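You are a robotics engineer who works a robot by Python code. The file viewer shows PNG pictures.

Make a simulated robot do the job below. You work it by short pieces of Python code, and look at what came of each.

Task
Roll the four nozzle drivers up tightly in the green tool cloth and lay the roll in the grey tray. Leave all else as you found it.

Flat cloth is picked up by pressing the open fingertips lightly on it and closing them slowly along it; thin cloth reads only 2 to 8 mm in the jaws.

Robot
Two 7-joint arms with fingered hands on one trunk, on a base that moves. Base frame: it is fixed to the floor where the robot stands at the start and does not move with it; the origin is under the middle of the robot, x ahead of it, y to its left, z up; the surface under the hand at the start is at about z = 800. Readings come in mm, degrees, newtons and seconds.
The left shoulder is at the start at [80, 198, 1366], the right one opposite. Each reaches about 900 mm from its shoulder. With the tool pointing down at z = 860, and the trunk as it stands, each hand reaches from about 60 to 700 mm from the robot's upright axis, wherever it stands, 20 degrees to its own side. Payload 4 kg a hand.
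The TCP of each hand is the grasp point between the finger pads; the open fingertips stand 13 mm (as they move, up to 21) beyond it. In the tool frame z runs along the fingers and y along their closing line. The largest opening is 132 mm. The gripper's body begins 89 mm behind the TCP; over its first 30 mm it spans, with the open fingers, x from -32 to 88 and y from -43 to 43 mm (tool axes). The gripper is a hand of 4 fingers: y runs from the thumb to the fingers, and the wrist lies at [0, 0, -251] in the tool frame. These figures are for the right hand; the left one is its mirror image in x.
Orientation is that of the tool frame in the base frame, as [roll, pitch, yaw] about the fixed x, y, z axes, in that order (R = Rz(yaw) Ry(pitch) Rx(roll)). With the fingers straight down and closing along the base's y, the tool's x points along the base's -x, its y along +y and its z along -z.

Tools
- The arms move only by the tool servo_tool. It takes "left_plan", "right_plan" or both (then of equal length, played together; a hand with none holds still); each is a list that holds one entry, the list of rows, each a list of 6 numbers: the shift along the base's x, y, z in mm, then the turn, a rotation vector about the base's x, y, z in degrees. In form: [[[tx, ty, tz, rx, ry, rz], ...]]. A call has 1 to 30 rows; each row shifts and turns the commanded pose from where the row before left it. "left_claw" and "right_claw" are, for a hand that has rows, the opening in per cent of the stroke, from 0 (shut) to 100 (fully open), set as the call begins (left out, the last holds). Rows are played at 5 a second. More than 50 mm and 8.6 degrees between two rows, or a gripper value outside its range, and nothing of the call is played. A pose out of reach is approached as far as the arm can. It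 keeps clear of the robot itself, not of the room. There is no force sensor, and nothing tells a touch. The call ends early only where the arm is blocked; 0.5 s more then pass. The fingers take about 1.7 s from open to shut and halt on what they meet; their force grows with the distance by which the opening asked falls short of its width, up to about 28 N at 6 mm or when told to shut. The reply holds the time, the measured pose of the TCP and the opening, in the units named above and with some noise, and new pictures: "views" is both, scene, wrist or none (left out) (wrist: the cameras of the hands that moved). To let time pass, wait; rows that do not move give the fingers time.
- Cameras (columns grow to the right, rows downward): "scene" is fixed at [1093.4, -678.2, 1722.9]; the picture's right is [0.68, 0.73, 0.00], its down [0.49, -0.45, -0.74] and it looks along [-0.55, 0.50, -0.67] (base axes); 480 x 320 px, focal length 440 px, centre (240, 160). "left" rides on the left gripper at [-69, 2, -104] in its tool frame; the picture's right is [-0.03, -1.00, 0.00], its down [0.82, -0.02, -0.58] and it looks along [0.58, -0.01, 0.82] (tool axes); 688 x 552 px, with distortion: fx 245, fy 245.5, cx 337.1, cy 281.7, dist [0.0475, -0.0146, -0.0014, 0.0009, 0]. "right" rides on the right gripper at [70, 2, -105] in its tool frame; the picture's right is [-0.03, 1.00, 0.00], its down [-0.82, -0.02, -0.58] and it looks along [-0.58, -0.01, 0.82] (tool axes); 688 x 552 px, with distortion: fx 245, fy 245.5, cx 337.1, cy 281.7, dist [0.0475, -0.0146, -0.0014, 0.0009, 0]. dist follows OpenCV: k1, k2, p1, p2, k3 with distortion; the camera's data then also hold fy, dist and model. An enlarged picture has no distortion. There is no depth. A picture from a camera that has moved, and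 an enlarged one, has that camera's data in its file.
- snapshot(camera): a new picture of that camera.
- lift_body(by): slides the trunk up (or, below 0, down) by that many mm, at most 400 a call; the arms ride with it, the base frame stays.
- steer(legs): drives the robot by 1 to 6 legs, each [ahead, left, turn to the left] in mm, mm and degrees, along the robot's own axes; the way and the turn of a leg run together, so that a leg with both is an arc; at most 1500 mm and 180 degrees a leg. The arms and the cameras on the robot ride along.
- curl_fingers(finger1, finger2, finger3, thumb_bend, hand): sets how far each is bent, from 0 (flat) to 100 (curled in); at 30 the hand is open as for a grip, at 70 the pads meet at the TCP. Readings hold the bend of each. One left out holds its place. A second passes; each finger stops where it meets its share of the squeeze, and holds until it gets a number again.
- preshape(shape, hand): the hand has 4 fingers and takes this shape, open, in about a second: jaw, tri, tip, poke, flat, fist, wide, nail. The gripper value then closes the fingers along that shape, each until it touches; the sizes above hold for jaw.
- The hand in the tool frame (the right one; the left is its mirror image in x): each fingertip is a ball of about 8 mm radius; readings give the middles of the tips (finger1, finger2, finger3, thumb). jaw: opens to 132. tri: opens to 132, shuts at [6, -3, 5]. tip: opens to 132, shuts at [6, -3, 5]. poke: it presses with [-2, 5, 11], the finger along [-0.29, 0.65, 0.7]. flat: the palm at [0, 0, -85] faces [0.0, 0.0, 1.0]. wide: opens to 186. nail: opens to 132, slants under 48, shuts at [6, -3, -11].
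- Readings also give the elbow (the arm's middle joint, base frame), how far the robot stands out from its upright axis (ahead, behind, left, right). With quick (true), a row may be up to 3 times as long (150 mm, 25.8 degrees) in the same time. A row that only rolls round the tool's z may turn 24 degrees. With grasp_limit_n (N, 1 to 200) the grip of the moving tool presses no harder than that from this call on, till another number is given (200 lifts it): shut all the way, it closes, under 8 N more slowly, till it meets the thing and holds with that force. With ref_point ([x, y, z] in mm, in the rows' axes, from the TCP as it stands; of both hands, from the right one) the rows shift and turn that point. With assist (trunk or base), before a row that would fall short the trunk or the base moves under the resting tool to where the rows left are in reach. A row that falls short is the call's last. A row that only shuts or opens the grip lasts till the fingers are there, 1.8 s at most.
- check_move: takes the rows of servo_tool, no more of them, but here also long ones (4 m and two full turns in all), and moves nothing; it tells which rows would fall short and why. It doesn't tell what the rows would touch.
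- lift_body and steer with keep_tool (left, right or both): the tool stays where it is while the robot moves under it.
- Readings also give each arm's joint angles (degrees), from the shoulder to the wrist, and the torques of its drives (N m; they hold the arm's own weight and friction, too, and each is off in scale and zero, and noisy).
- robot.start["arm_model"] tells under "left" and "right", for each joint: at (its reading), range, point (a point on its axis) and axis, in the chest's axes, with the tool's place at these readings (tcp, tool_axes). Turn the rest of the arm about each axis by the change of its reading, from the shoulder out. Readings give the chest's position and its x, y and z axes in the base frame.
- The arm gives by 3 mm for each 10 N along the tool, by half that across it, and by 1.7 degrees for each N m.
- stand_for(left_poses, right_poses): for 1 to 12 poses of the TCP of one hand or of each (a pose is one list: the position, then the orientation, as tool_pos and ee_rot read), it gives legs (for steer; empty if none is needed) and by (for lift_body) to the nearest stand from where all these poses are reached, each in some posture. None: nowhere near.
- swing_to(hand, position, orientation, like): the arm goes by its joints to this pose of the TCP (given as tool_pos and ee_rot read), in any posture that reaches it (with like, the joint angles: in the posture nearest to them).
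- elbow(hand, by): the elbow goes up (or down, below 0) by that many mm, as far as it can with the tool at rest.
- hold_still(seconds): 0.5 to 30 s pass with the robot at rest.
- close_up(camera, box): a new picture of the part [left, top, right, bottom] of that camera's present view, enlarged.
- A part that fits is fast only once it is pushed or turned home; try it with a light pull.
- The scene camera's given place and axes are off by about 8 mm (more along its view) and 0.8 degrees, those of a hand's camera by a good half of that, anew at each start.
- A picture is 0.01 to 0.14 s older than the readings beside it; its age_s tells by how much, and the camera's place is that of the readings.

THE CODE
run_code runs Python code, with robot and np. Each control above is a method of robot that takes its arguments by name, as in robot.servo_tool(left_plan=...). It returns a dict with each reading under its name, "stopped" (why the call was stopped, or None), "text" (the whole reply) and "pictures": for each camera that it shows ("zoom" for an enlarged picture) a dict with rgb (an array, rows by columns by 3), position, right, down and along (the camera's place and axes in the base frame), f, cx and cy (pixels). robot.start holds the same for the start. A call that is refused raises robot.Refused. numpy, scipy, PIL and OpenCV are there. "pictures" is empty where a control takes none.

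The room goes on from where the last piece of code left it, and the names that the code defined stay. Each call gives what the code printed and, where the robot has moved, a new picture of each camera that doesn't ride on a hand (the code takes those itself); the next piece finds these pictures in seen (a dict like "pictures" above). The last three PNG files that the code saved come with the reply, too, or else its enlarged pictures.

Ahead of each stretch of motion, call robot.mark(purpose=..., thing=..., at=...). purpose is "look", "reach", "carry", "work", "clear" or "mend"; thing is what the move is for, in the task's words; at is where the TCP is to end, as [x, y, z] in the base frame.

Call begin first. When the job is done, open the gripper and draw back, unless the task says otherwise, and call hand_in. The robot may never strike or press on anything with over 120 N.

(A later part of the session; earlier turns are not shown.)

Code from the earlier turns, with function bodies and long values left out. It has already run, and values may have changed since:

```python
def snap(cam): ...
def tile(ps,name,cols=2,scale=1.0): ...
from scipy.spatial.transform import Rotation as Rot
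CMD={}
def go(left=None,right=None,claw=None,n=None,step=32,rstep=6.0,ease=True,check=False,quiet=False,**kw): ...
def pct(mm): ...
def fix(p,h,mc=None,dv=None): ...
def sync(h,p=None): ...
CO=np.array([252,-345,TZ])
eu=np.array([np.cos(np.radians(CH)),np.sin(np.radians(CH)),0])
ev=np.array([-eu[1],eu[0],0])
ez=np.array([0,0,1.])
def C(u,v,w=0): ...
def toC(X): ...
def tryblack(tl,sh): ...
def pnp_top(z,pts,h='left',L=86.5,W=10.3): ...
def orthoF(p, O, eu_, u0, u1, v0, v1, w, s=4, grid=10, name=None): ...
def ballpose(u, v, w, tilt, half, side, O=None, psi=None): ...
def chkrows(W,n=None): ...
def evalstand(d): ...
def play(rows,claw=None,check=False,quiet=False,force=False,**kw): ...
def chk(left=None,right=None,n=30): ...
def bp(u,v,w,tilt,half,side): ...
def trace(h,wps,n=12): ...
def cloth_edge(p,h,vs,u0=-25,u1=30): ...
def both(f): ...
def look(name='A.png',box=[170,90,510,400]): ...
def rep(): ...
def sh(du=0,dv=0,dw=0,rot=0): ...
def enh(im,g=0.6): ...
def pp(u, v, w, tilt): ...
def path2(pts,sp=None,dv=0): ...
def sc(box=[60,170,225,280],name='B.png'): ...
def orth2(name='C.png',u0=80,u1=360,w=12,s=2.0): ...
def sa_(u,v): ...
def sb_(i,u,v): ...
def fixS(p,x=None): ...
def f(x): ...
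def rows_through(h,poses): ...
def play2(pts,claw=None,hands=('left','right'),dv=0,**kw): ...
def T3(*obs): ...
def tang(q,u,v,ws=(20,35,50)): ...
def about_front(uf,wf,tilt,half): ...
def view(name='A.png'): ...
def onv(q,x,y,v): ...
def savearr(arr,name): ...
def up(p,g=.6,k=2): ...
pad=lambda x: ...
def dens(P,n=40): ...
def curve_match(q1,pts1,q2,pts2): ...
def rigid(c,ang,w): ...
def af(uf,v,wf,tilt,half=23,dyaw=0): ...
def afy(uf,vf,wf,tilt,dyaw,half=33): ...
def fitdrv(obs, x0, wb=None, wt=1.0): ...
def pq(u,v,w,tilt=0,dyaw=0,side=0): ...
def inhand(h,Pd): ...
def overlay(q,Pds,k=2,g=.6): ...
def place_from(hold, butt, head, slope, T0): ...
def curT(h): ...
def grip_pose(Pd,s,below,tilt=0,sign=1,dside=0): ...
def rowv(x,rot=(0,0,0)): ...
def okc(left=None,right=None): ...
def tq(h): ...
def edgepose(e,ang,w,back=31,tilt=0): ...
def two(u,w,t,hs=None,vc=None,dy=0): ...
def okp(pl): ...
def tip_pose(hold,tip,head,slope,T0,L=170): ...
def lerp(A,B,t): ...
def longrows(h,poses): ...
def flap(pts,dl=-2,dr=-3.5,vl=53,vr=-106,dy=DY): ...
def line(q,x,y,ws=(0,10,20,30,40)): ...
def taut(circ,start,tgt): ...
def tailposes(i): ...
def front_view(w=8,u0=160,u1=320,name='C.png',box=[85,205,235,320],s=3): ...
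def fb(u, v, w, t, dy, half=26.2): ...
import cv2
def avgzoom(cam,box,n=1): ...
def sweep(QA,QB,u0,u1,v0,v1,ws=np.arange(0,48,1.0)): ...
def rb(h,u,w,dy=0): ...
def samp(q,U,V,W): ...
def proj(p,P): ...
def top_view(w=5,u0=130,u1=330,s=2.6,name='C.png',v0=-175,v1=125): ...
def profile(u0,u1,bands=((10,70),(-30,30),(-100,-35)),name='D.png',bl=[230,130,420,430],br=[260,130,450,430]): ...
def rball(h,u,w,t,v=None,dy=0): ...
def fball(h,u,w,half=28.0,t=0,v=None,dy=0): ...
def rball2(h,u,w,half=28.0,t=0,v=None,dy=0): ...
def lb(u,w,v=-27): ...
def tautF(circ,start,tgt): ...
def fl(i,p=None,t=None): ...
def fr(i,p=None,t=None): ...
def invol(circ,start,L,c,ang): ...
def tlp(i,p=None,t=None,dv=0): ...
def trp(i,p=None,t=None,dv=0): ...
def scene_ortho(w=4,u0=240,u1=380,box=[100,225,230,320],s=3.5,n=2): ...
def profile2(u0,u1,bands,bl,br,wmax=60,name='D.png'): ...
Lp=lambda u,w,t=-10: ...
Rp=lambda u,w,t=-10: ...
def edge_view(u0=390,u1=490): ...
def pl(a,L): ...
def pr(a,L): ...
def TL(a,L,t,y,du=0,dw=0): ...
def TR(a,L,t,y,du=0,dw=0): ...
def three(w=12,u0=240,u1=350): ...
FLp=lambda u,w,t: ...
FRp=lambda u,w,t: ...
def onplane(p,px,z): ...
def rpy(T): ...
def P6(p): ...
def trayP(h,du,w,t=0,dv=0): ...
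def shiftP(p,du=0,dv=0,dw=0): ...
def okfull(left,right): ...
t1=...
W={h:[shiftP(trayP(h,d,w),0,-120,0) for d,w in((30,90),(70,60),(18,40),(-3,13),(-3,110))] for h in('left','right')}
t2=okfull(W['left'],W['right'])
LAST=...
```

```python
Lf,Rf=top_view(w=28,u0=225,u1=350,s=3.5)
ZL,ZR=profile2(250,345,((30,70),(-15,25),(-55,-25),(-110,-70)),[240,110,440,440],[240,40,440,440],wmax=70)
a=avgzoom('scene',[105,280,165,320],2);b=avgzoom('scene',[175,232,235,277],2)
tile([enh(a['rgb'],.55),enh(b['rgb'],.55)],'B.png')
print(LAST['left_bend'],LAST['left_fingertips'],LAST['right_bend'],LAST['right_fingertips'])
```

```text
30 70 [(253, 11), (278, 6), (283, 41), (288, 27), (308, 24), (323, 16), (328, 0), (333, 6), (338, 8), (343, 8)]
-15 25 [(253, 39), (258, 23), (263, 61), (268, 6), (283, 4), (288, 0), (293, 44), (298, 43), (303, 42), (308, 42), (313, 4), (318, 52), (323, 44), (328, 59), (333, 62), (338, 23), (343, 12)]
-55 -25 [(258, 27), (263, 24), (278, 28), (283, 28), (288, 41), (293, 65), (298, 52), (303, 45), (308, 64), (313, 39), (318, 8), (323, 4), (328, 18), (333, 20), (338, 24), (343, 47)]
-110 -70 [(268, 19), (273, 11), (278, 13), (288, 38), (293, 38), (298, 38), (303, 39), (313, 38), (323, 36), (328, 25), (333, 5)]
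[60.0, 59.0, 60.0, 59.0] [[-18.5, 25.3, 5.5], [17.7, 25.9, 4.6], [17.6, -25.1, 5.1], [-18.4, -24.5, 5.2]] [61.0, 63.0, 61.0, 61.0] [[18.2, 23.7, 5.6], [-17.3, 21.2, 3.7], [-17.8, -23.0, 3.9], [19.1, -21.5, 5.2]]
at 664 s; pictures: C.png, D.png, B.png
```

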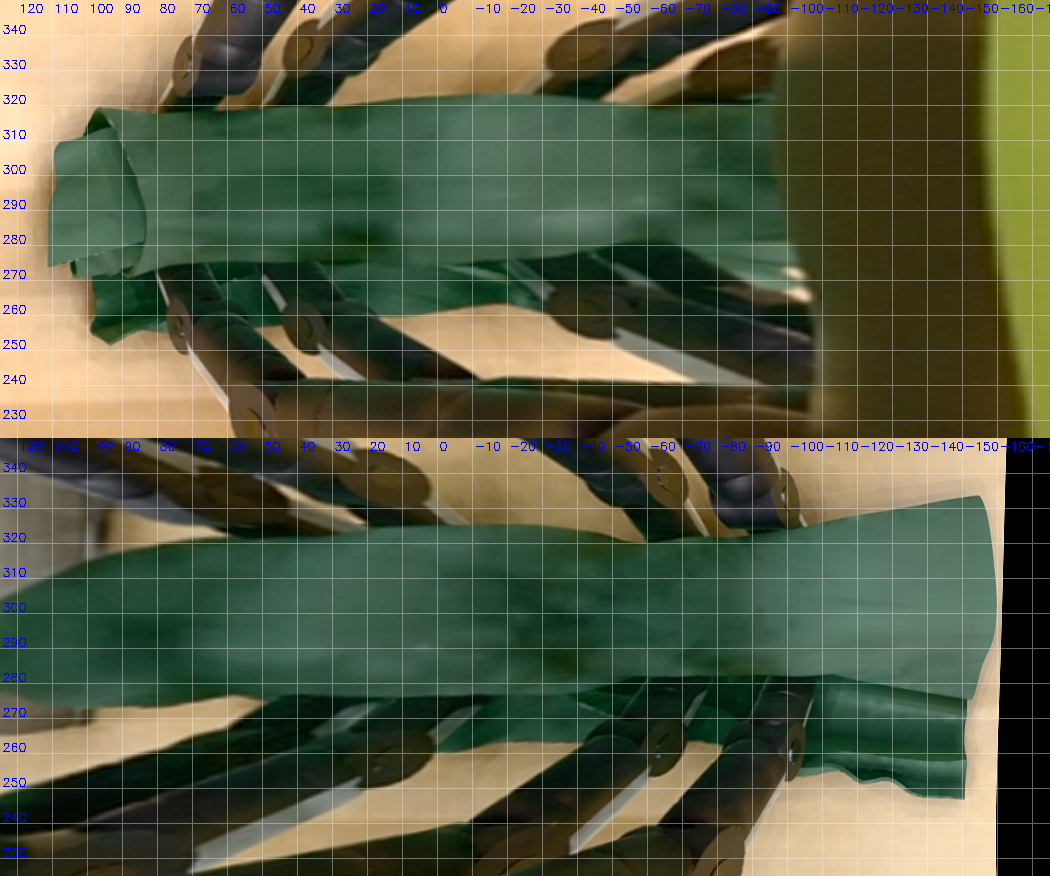

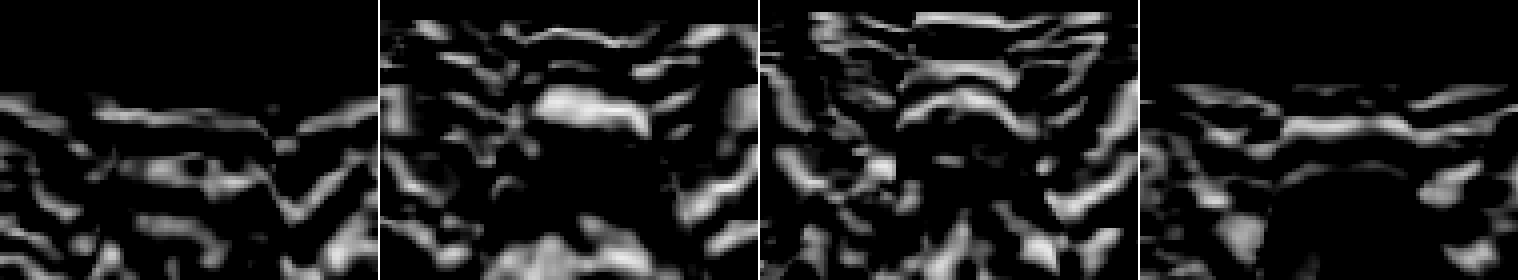

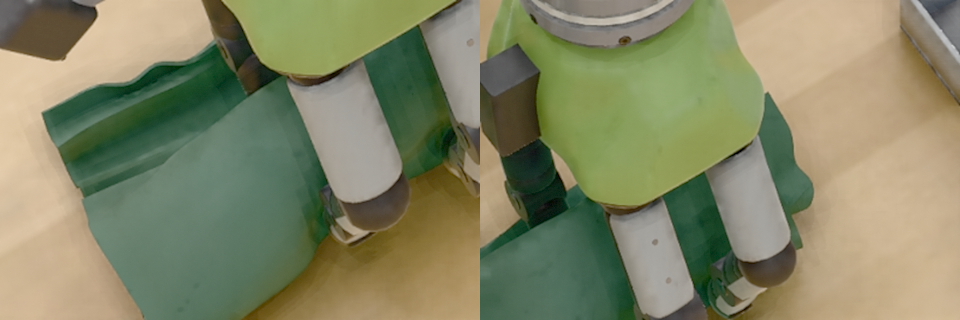

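```python
robot.mark(purpose='carry',thing='the roll',at=[float(x) for x in trayP('left',0,13)[0]])
rows=[sh(0),sh(0,0,1.5),sh(0,0,3),sh(0,0,5),sh(0,0,6),sh(0,0,5),sh(0,0,2.5)]
play({'left':rows,'right':rows},claw={'left':pct(35),'right':pct(27)},quiet=True,grasp_limit_n=5)
rep();view();sc([85,205,235,320])
```

```text
left tcp [296.4  45.6  38.8] cmd [297.5  44.   37.8] open 27.7 tips [[275.0, 27.0, 33.0], [274.0, 64.0, 34.0], [319.0, 27.0, 33.0], [318.0, 63.0, 33.0]] tq [13.69, 11.34, 6.3]
right tcp [296.  -76.   39.3] cmd [297.  -76.   39.5] open 23.2 tips [[275.0, -94.0, 34.0], [277.0, -58.0, 34.0], [316.0, -95.0, 34.0], [317.0, -58.0, 35.0]] tq [6.12, 10.36, 5.27]
at 667 s; pictures: scene, A.png, B.png
```

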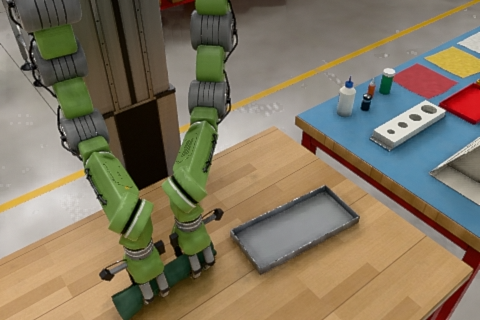

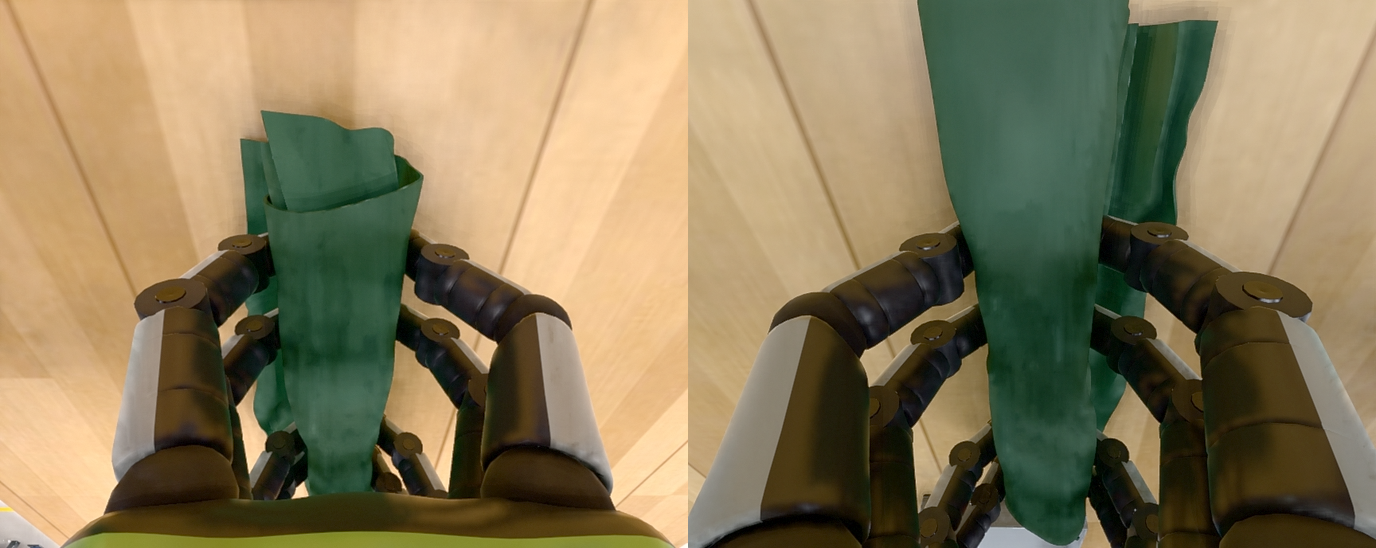

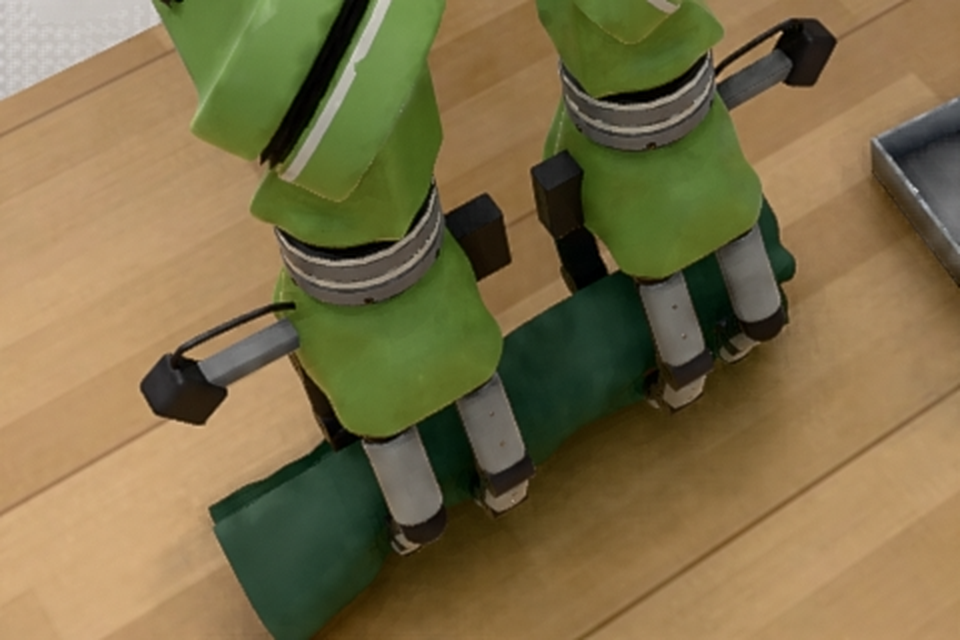

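```python
P0={h:CMD[h] for h in('left','right')}
M0=(P0['left'][0]+P0['right'][0])/2
print(toC(M0))
def rig(u,v,w,yaw=0,tilt=0):
    # rigid move of both hands: (u,v,w) = middle between the two TCPs
    Rz=Rot.from_rotvec(np.radians(yaw)*ez).as_matrix();Rt=Rot.from_rotvec(np.radians(tilt)*ev).as_matrix();R_=Rz@Rt
    return {h:(C(u,v,w)+R_@(P0[h][0]-M0),R_@P0[h][1]) for h in P0}
way=[rig(297,-14,70),rig(303,15,100,-0.5),rig(322,130,112,-2),rig(352,270,112,-4),rig(368,340,106,-5)]
go(left=[q['left'] for q in way],right=[q['right'] for q in way],step=20,quiet=True)
rep();view();sc([215,150,375,290])
```

```text
[297.25 -16.    38.65]
left tcp [370.5 402.4 106.4] cmd [373.5 399.7 105.1] open 34.8 tips [[343.0, 387.0, 102.0], [347.0, 423.0, 100.0], [394.0, 382.0, 102.0], [398.0, 417.0, 100.0]] tq [10.13, 11.68, 5.51]
right tcp [362.9 279.3 107.7] cmd [362.5 280.3 106.9] open 25.8 tips [[340.0, 263.0, 103.0], [343.0, 300.0, 102.0], [383.0, 258.0, 103.0], [385.0, 296.0, 103.0]] tq [15.39, 12.3, 5.41]
at 674 s; pictures: scene, A.png, B.png
```

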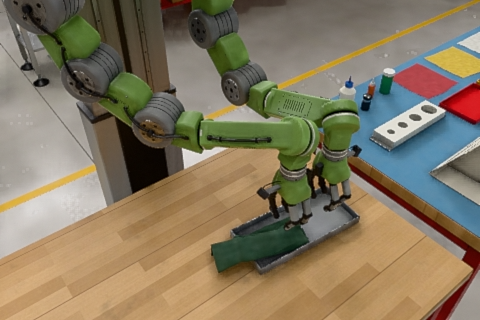

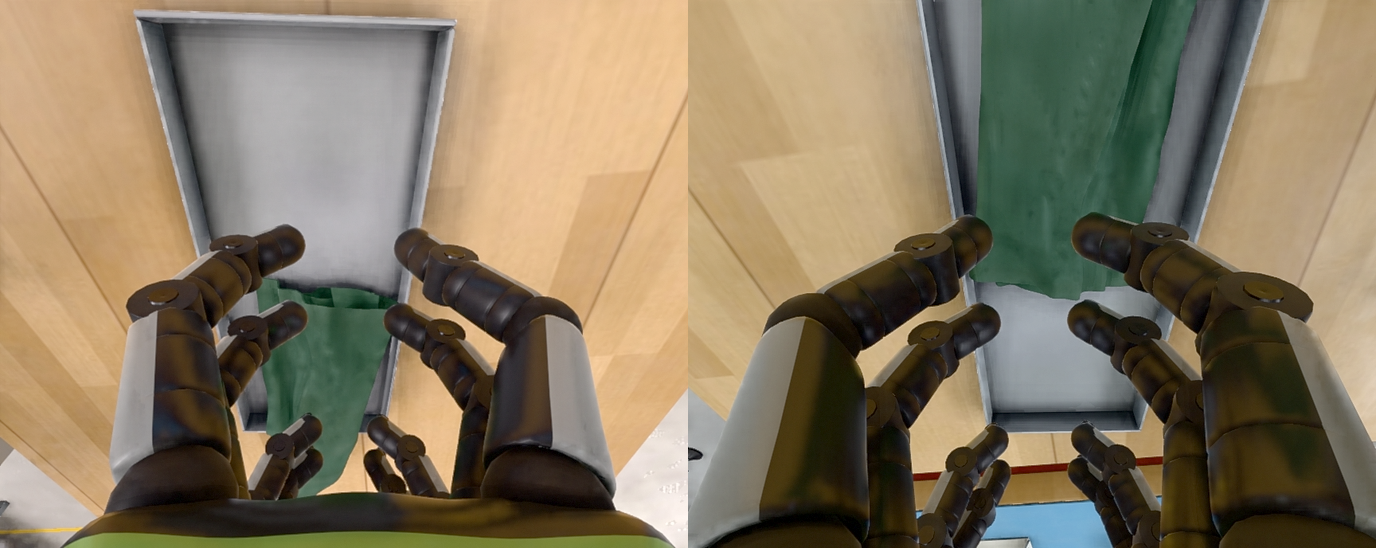

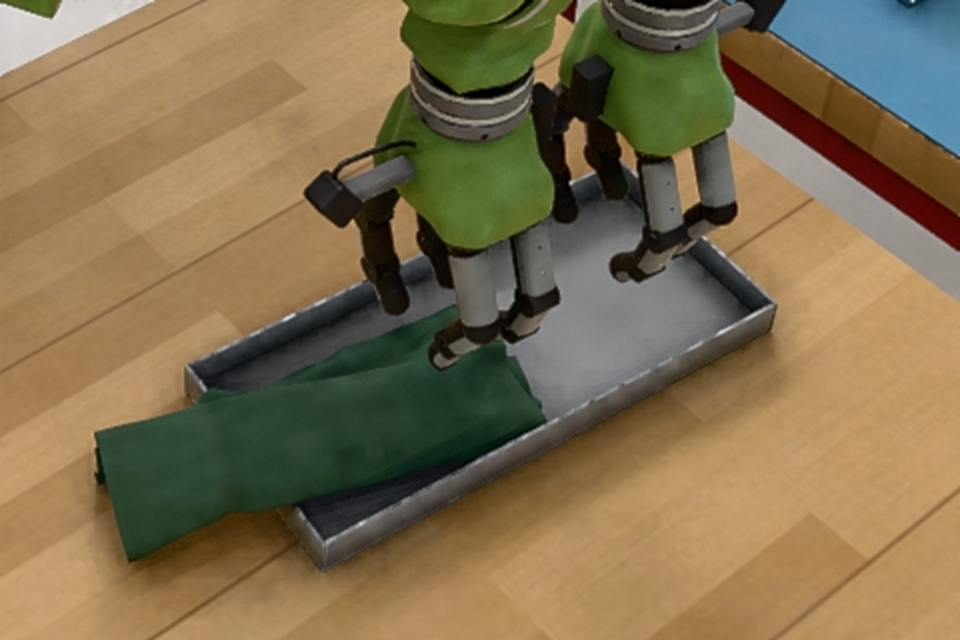

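```python
def orth(q,u0,u1,v0,v1,w,s=2.6,g=.7): return enh(np.nan_to_num(orthoF(q,CO,eu,u0,u1,v0,v1,w,s=s,grid=10)).clip(0,255),g)
Lf=fix(snap('left'),'left');Rf=fix(snap('right'),'right');S=fixS(avgzoom('scene',[200,175,370,290],2))
savearr(np.vstack([orth(q,230,440,70,520,22,s=2.6) for q in (Rf,S)]),'C.png')
a=avgzoom('scene',[205,215,315,288],2);savearr(cv2.resize(enh(a['rgb'],.55),None,fx=2.5,fy=2.5,interpolation=cv2.INTER_CUBIC),'B.png')
a=avgzoom('right',[200,0,520,300],2);b=avgzoom('left',[240,240,420,440],2);tile([enh(a['rgb'],.6),enh(b['rgb'],.6)],'A.png')
```

```text
at 674 s; pictures: C.png, B.png, A.png
```

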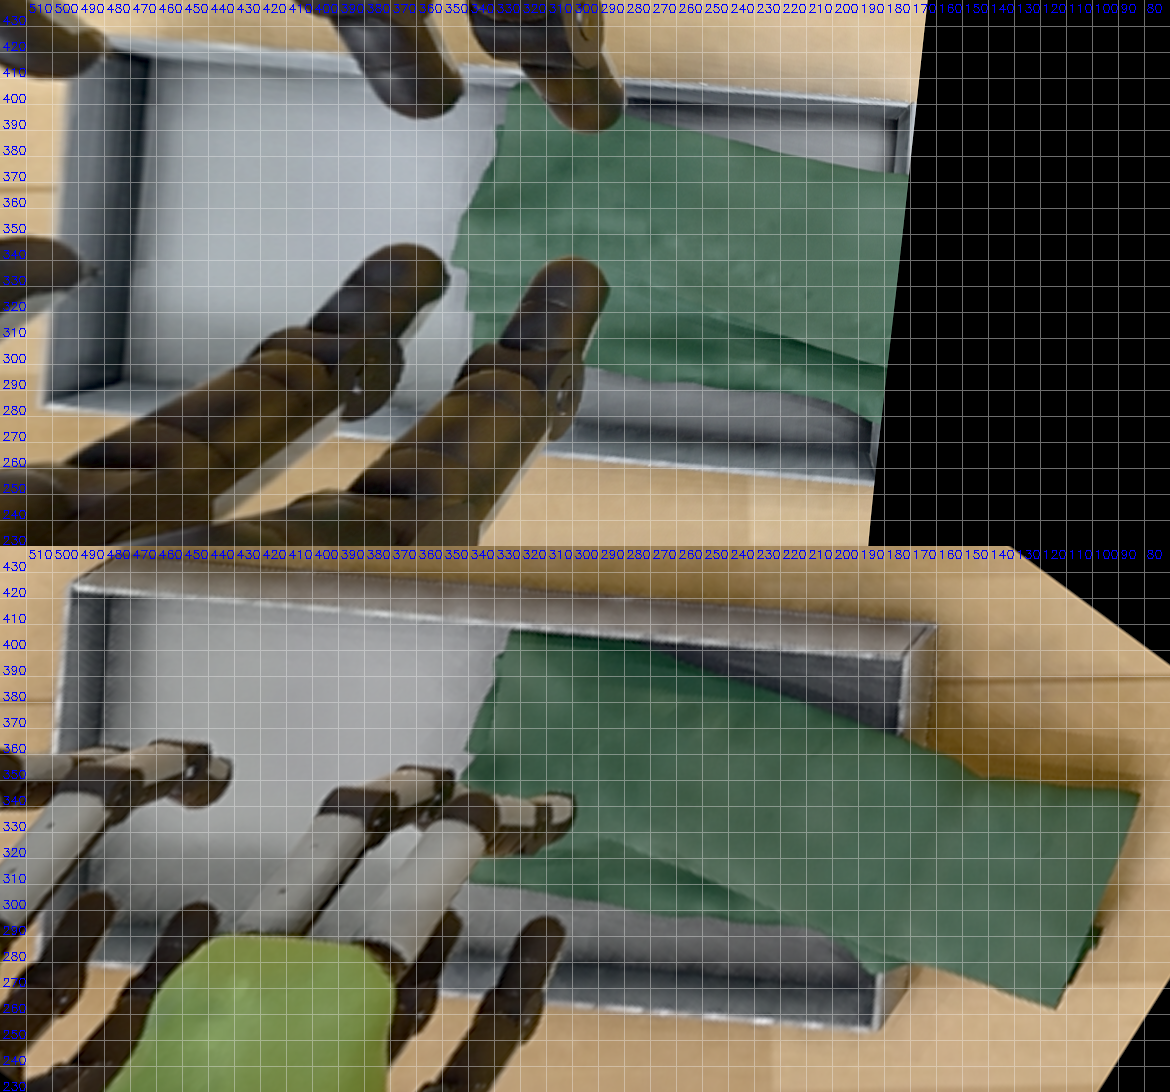

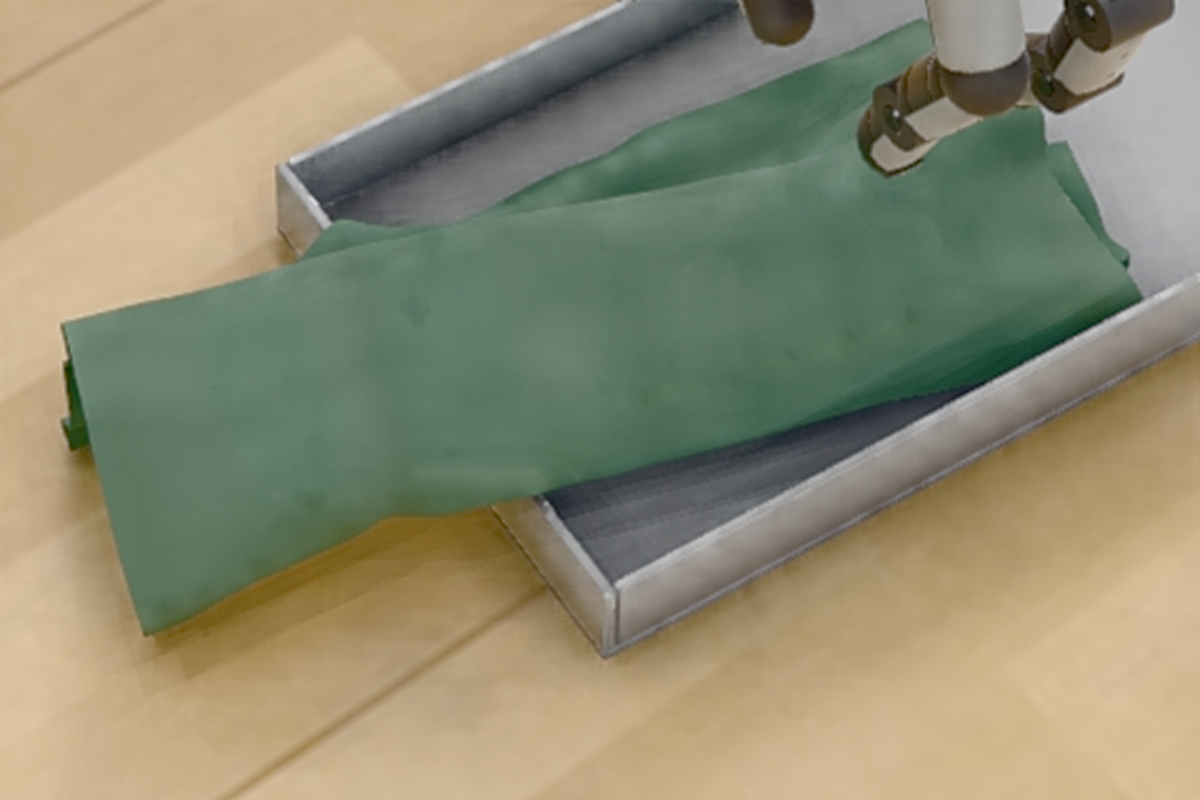

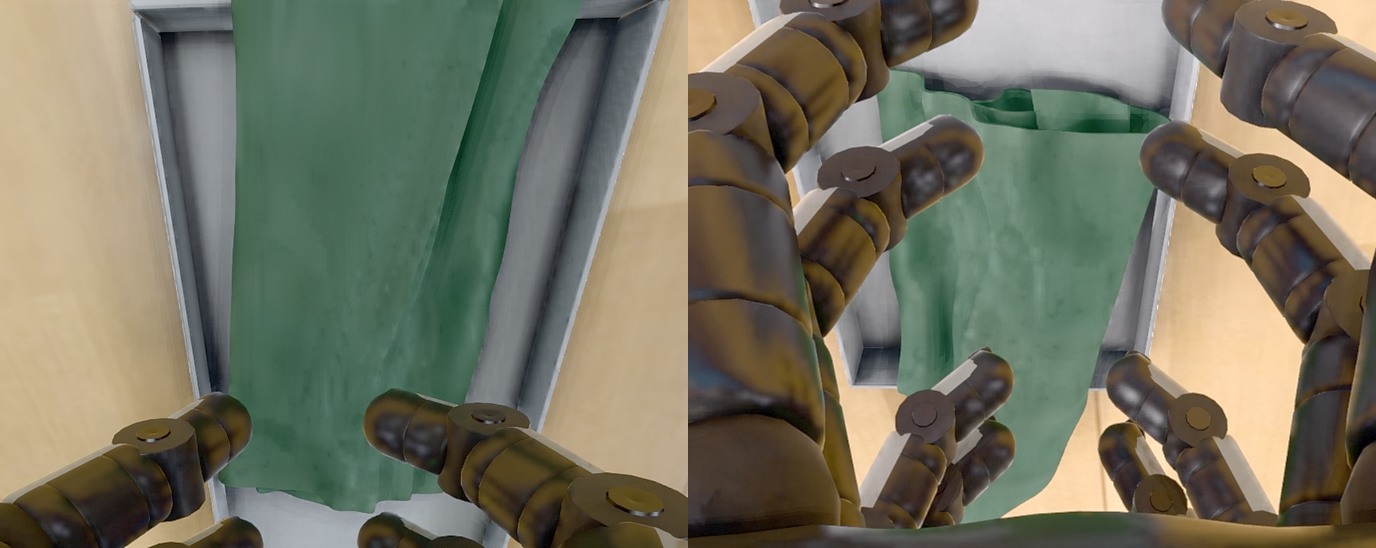

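```python
robot.mark(purpose='mend',thing='the roll',at=[float(x) for x in pq(348,265,15,0,-15)[0]])
go(left=[pq(360,330,100,0,-10),pq(348,265,88,0,-15)],right=[pq(338,210,104,0,-10),pq(316,145,98,0,-15)],claw={'left':pct(84),'right':pct(96)},step=24,quiet=True,grasp_limit_n=14)
rep();view();sc([190,160,350,300])
Lf=fix(snap('left'),'left');Rf=fix(snap('right'),'right')
savearr(np.vstack([orth(q,240,420,60,380,24,s=3.2) for q in (Lf,Rf)]),'C.png')
```

```text
left tcp [344.6 266.   94.1] cmd [348.  265.   93.2] open 82.0 tips [[292.0, 262.0, 89.0], [300.0, 296.0, 89.0], [389.0, 235.0, 89.0], [398.0, 271.0, 89.0]] tq [8.79, 11.3, 5.79]
right tcp [312.7 146.2 104.3] cmd [316.  145.  103.2] open 94.7 tips [[254.0, 143.0, 98.0], [263.0, 178.0, 100.0], [361.0, 114.0, 97.0], [371.0, 150.0, 99.0]] tq [9.28, 11.4, 5.76]
at 676 s; pictures: scene, A.png, B.png, C.png
```

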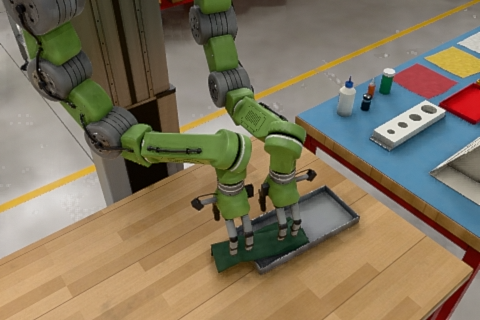

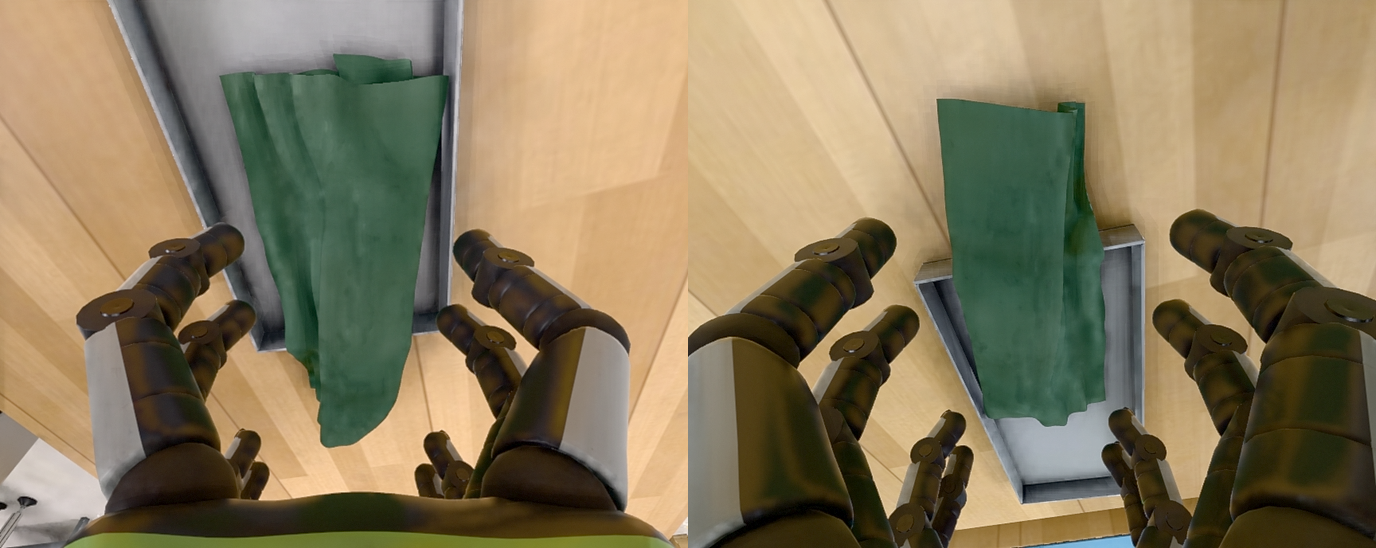

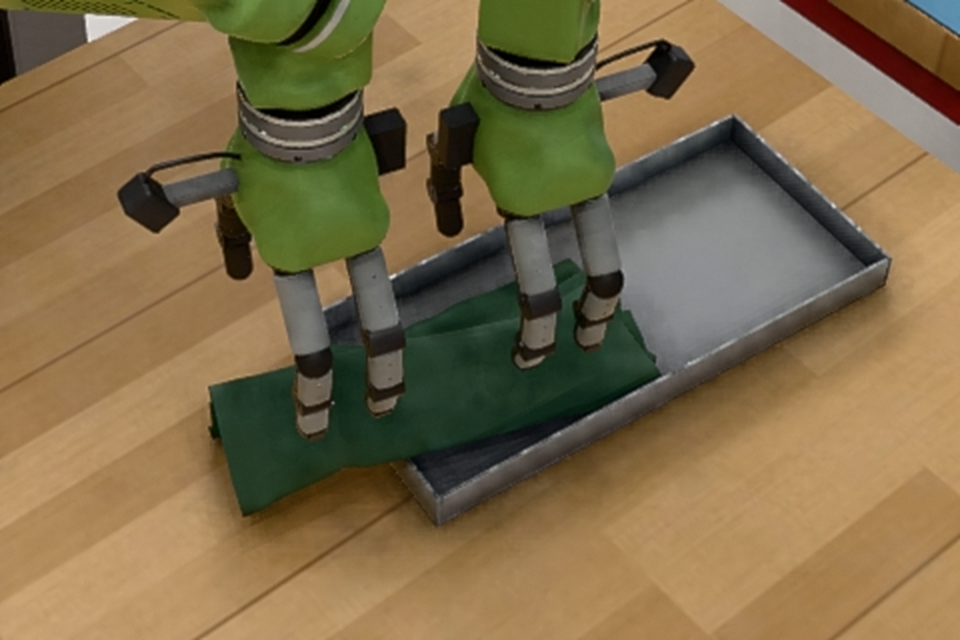

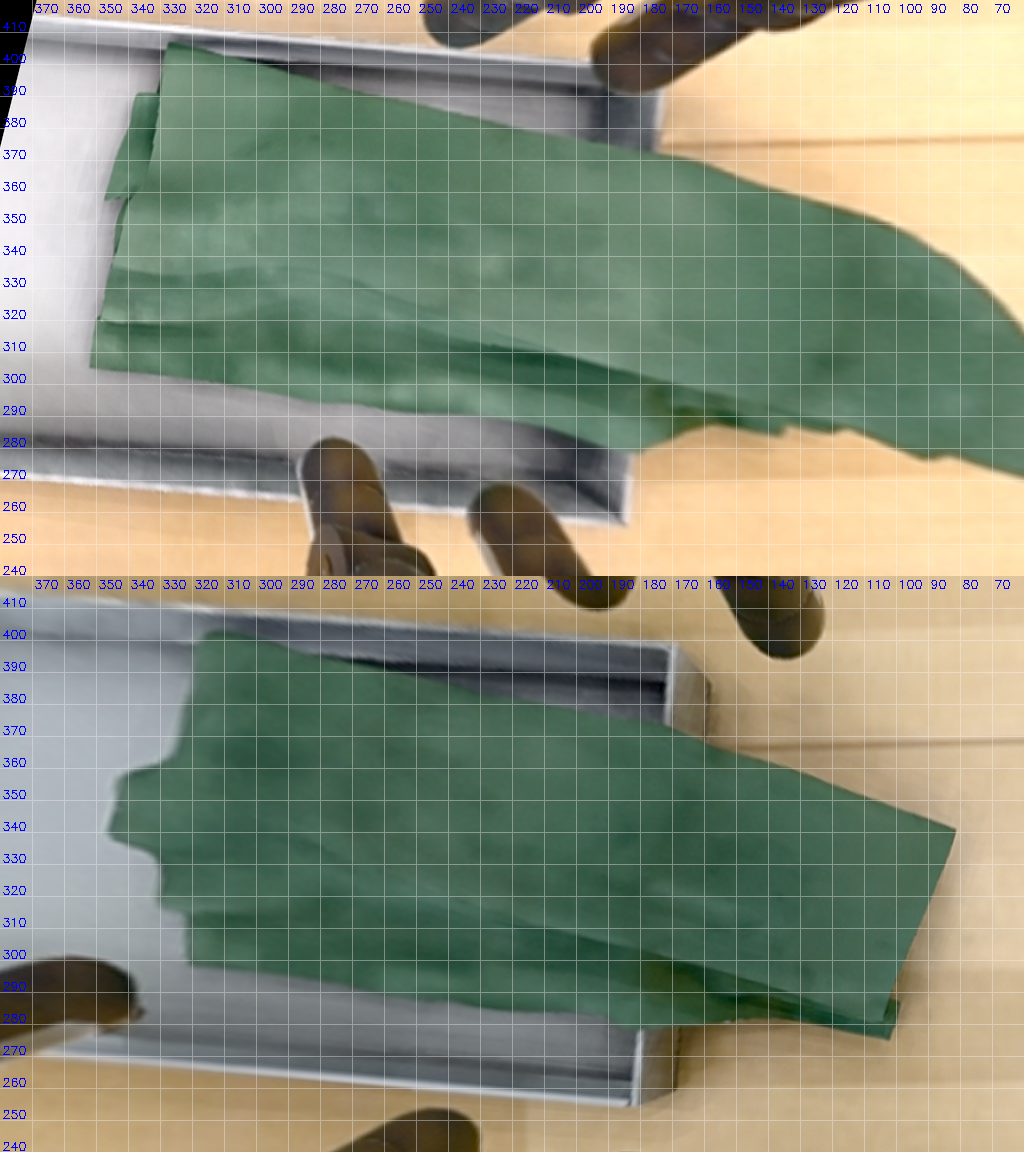

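```python
from scipy.ndimage import gaussian_filter,uniform_filter
def hmap(QA,QB,O,yaw,a0,a1,b0,b1,ws=np.arange(0,64,1.0),sa=2.0,sb=9):
    # frame at O=(u,v), a across, b along
    y=np.radians(yaw);A_,B_=np.meshgrid(np.arange(a0,a1,1.0),np.arange(b0,b1,1.0),indexing='ij')
    U=O[0]+A_*np.cos(y)-B_*np.sin(y);V=O[1]+A_*np.sin(y)+B_*np.cos(y);out=[]
    for w in ws:
        fs=[]
        for q in (QA,QB):
            g=np.log(np.nan_to_num(samp(q,U,V,np.full_like(U,w)),nan=60).clip(0,255)+1);g=gaussian_filter(g,(0.8,1.0));g=g-gaussian_filter(g,(0.01,7));fs.append(g)
        f=lambda x:gaussian_filter(x,(sa,sb))
        out.append(f(fs[0]*fs[1])/np.sqrt(f(fs[0]**2)*f(fs[1]**2)+1e-12))
    return np.array(out)
ZL=fix(avgzoom('left',[240,70,440,410],4),'left');ZR=fix(avgzoom('right',[240,90,440,420],4),'right')
O=(340,215);HV=hmap(ZL,ZR,O,-14,-60,60,-125,130)
ims=[]
for b in (100,75,50,25,0,-25,-50,-75,-100):
    im=cv2.resize((np.clip(HV[::-1,:,b+125],0,1)**1.5*255).astype(np.uint8),None,fx=3.5,fy=3.5,interpolation=cv2.INTER_NEAREST)
    im=np.dstack([im]*3).copy()
    for k in range(0,64,10): cv2.line(im,(0,int((63.5-k)*3.5)),(420,int((63.5-k)*3.5)),(0,90,160),1)
    for k in range(-60,60,10): cv2.line(im,(int((k+60)*3.5),0),(int((k+60)*3.5),224),(0,90,160) if k else (200,60,60),1)
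    cv2.putText(im,str(b),(4,14),0,0.5,(255,255,0),1);im[:,-2:]=255;im[-2:]=255;ims.append(im)
savearr(np.vstack([np.hstack(ims[i:i+3]) for i in (0,3,6)]),'D.png')
```

```text
at 676 s; pictures: D.png
```

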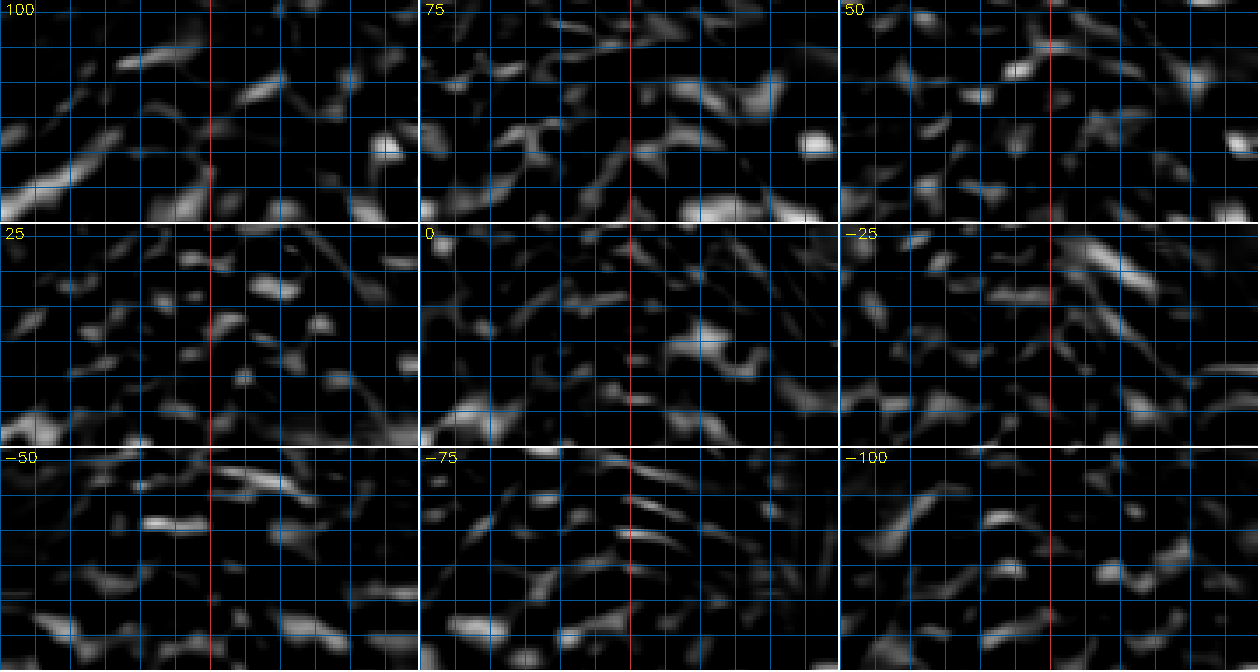

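```python
def fb(uf,vf,w,yaw,half):  # pose whose front-ball midpoint is (uf,vf,w)
    y=np.radians(yaw);return pq(uf-half*np.cos(y),vf-half*np.sin(y),w,0,yaw)
robot.mark(purpose='mend',thing='the roll',at=[float(x) for x in fb(375,224,16,-7,74)[0]])
go(left=[fb(393,226,65,-9,74),fb(391.5,221,38,-7,74)],right=[pq(308,108,95,0,-12),pq(304,100,85,0,-10)],claw={'left':100,'right':pct(96)},step=18,quiet=True)
rep();view();sc([190,160,350,300])
```

```text
left tcp [316.3 232.   44.2] cmd [318.1 230.   43.2] open 131.6 tips [[241.0, 223.0, 40.0], [245.0, 259.0, 39.0], [387.0, 205.0, 39.0], [392.0, 241.0, 38.0]] tq [8.85, 10.36, 4.96]
right tcp [302.3 101.3  90.8] cmd [304.  100.   90.2] open 94.7 tips [[244.0, 93.0, 85.0], [250.0, 129.0, 87.0], [353.0, 73.0, 84.0], [360.0, 110.0, 86.0]] tq [8.07, 10.55, 5.21]
at 678 s; pictures: scene, A.png, B.png
```

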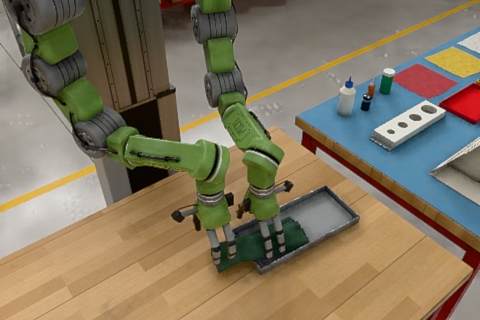

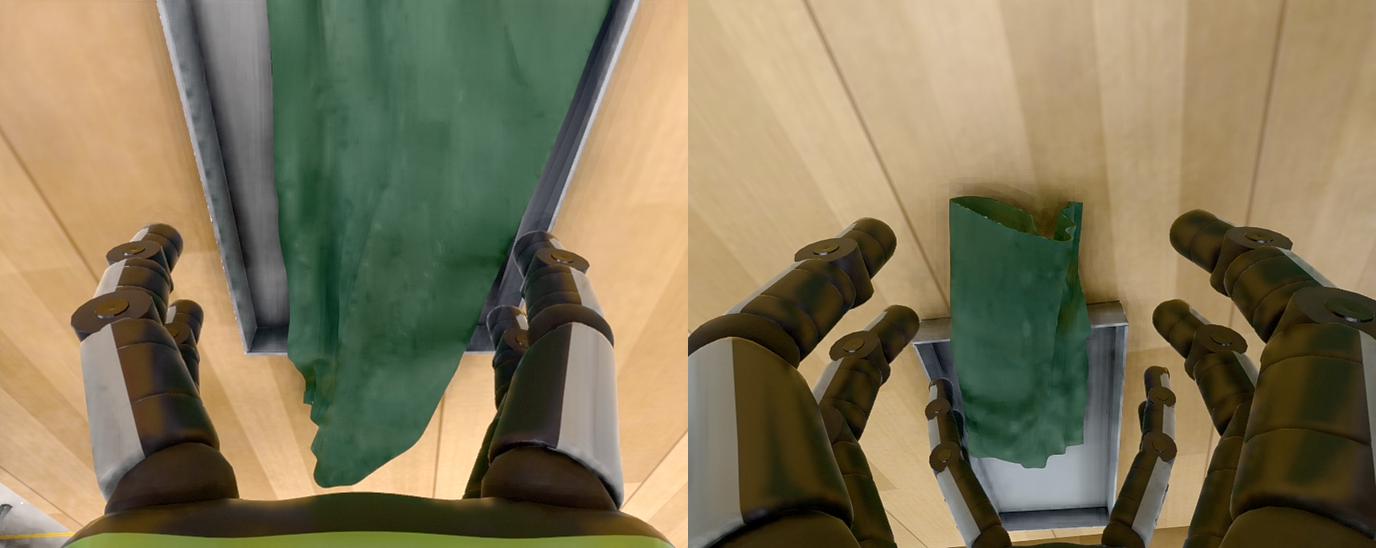

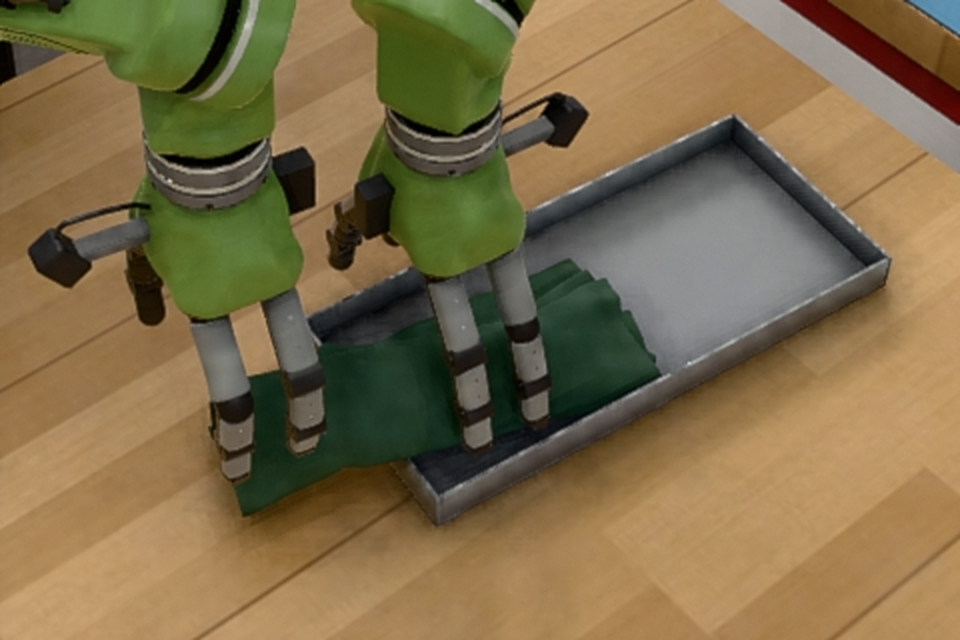

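```python
go(left=[fb(391,221,28,-7,74),fb(388,221.5,23.5,-7,74),fb(383,222,22,-6.5,74),fb(378,222.5,22,-6,74)],step=6,quiet=True)
rep();view();sc([190,160,350,300])
Lf=fix(snap('left'),'left');Rf=fix(snap('right'),'right')
savearr(np.vstack([orth(q,240,420,60,380,24,s=3.2) for q in (Lf,Rf)]),'C.png')
```

```text
left tcp [303.8 230.9  26.5] cmd [304.4 230.2  27.2] open 131.6 tips [[229.0, 220.0, 22.0], [232.0, 256.0, 21.0], [375.0, 205.0, 22.0], [380.0, 242.0, 21.0]] tq [7.71, 10.18, 5.71]
right tcp [301.9 101.1  91.2] cmd [304.  100.   90.2] open 94.7 tips [[244.0, 93.0, 85.0], [249.0, 128.0, 87.0], [353.0, 73.0, 84.0], [359.0, 110.0, 86.0]] tq [8.04, 10.47, 4.91]
at 680 s; pictures: scene, A.png, B.png, C.png
```

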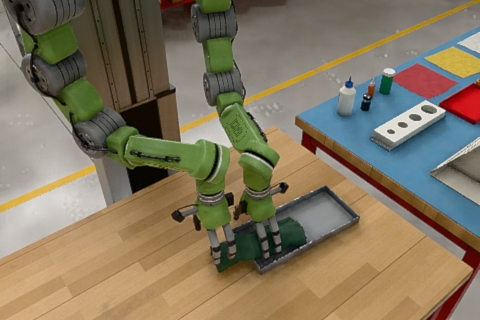

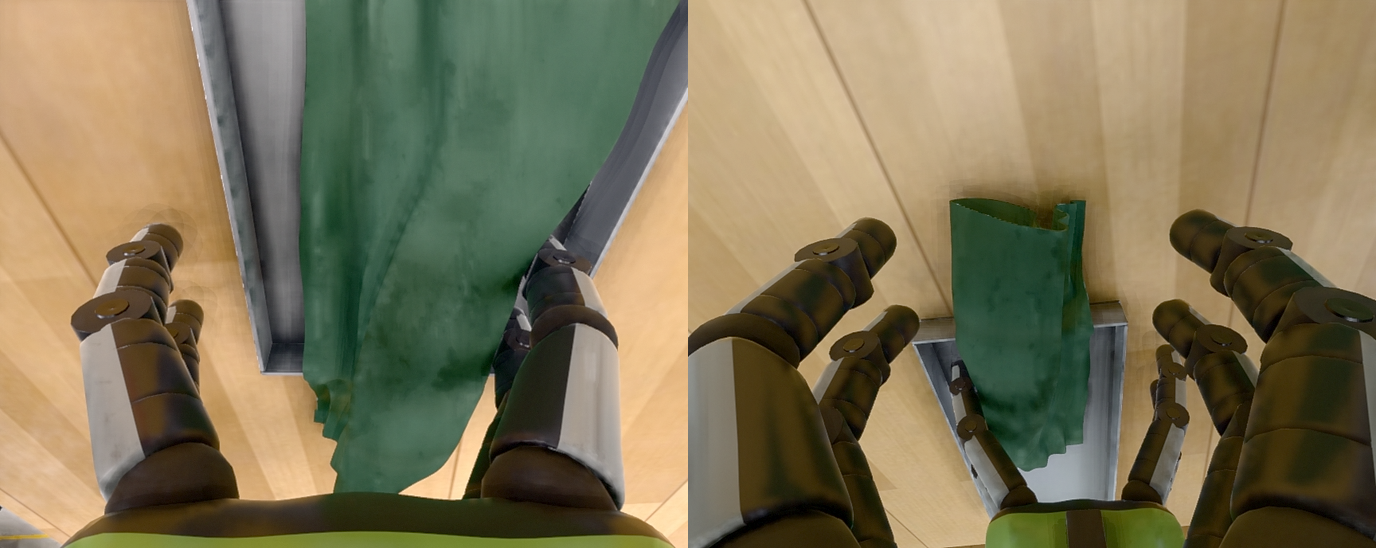

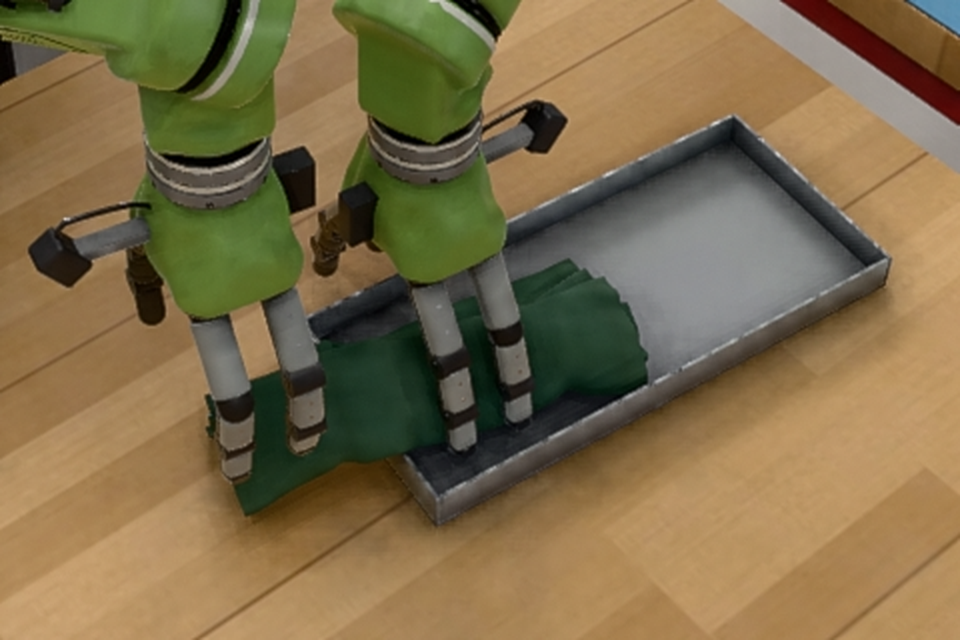

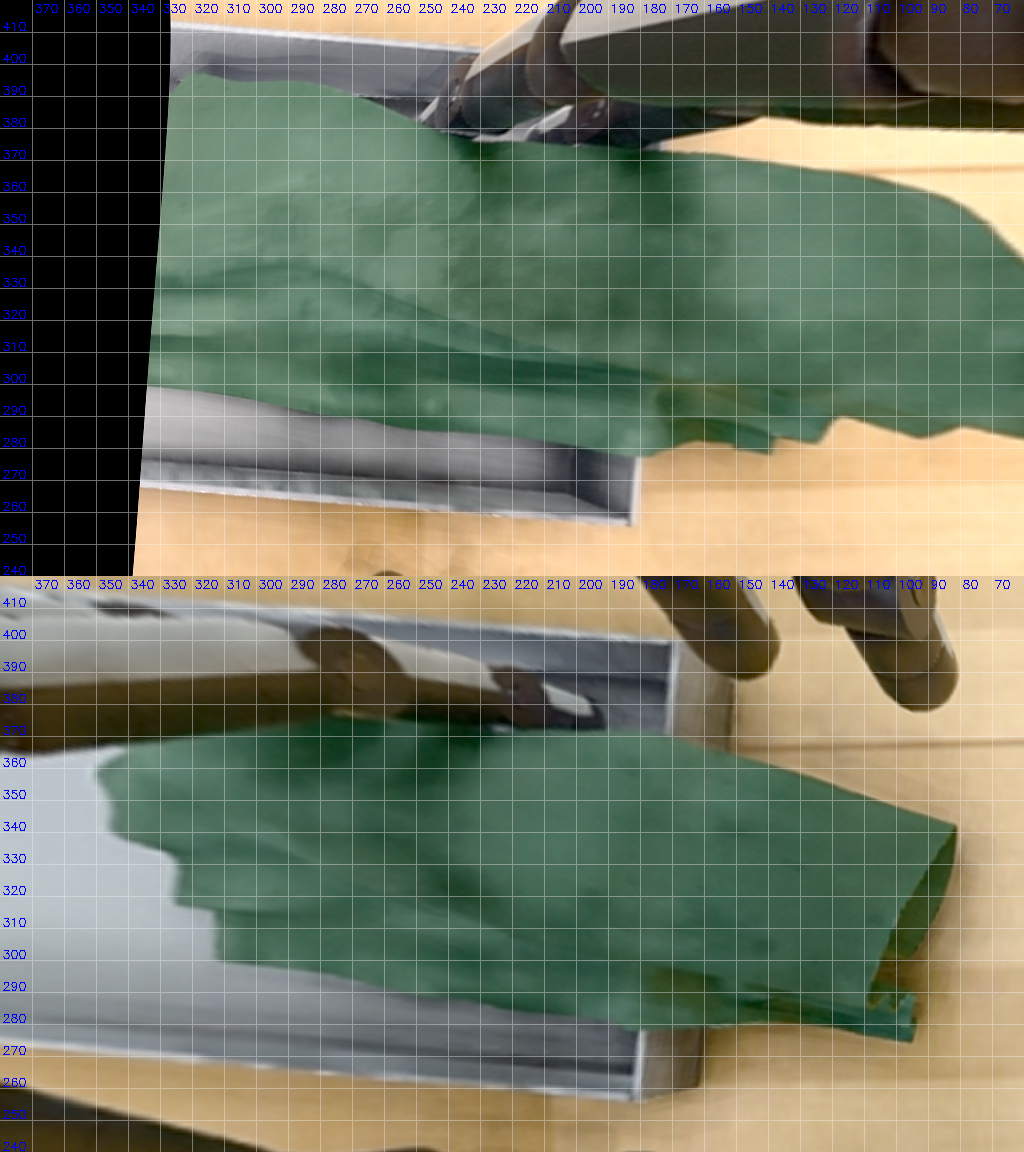

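```python
go(left=[fb(386,222,25,-6.5,74),fb(391,222,38,-7,74),fb(391,224,52,-7,74)],step=10,quiet=True)
go(left=[pq(345,253,58,0,-9)],right=[pq(322,134,78,0,-14)],claw={'left':pct(72),'right':pct(84)},step=14,quiet=True)
rep();view();sc([190,160,350,300])
Lf=fix(snap('left'),'left');Rf=fix(snap('right'),'right')
savearr(np.vstack([orth(q,240,420,60,380,26,s=3.2) for q in (Lf,Rf)]),'C.png')
```

```text
left tcp [341.7 254.5  62.9] cmd [345.  253.   63.2] open 71.1 tips [[300.0, 243.0, 58.0], [307.0, 278.0, 57.0], [377.0, 231.0, 58.0], [392.0, 265.0, 57.0]] tq [9.41, 10.92, 5.89]
right tcp [322.  135.8  82. ] cmd [322.  134.   83.2] open 82.4 tips [[271.0, 130.0, 76.0], [279.0, 165.0, 77.0], [366.0, 106.0, 76.0], [375.0, 141.0, 77.0]] tq [10.11, 10.34, 5.19]
at 683 s; pictures: scene, A.png, B.png, C.png
```

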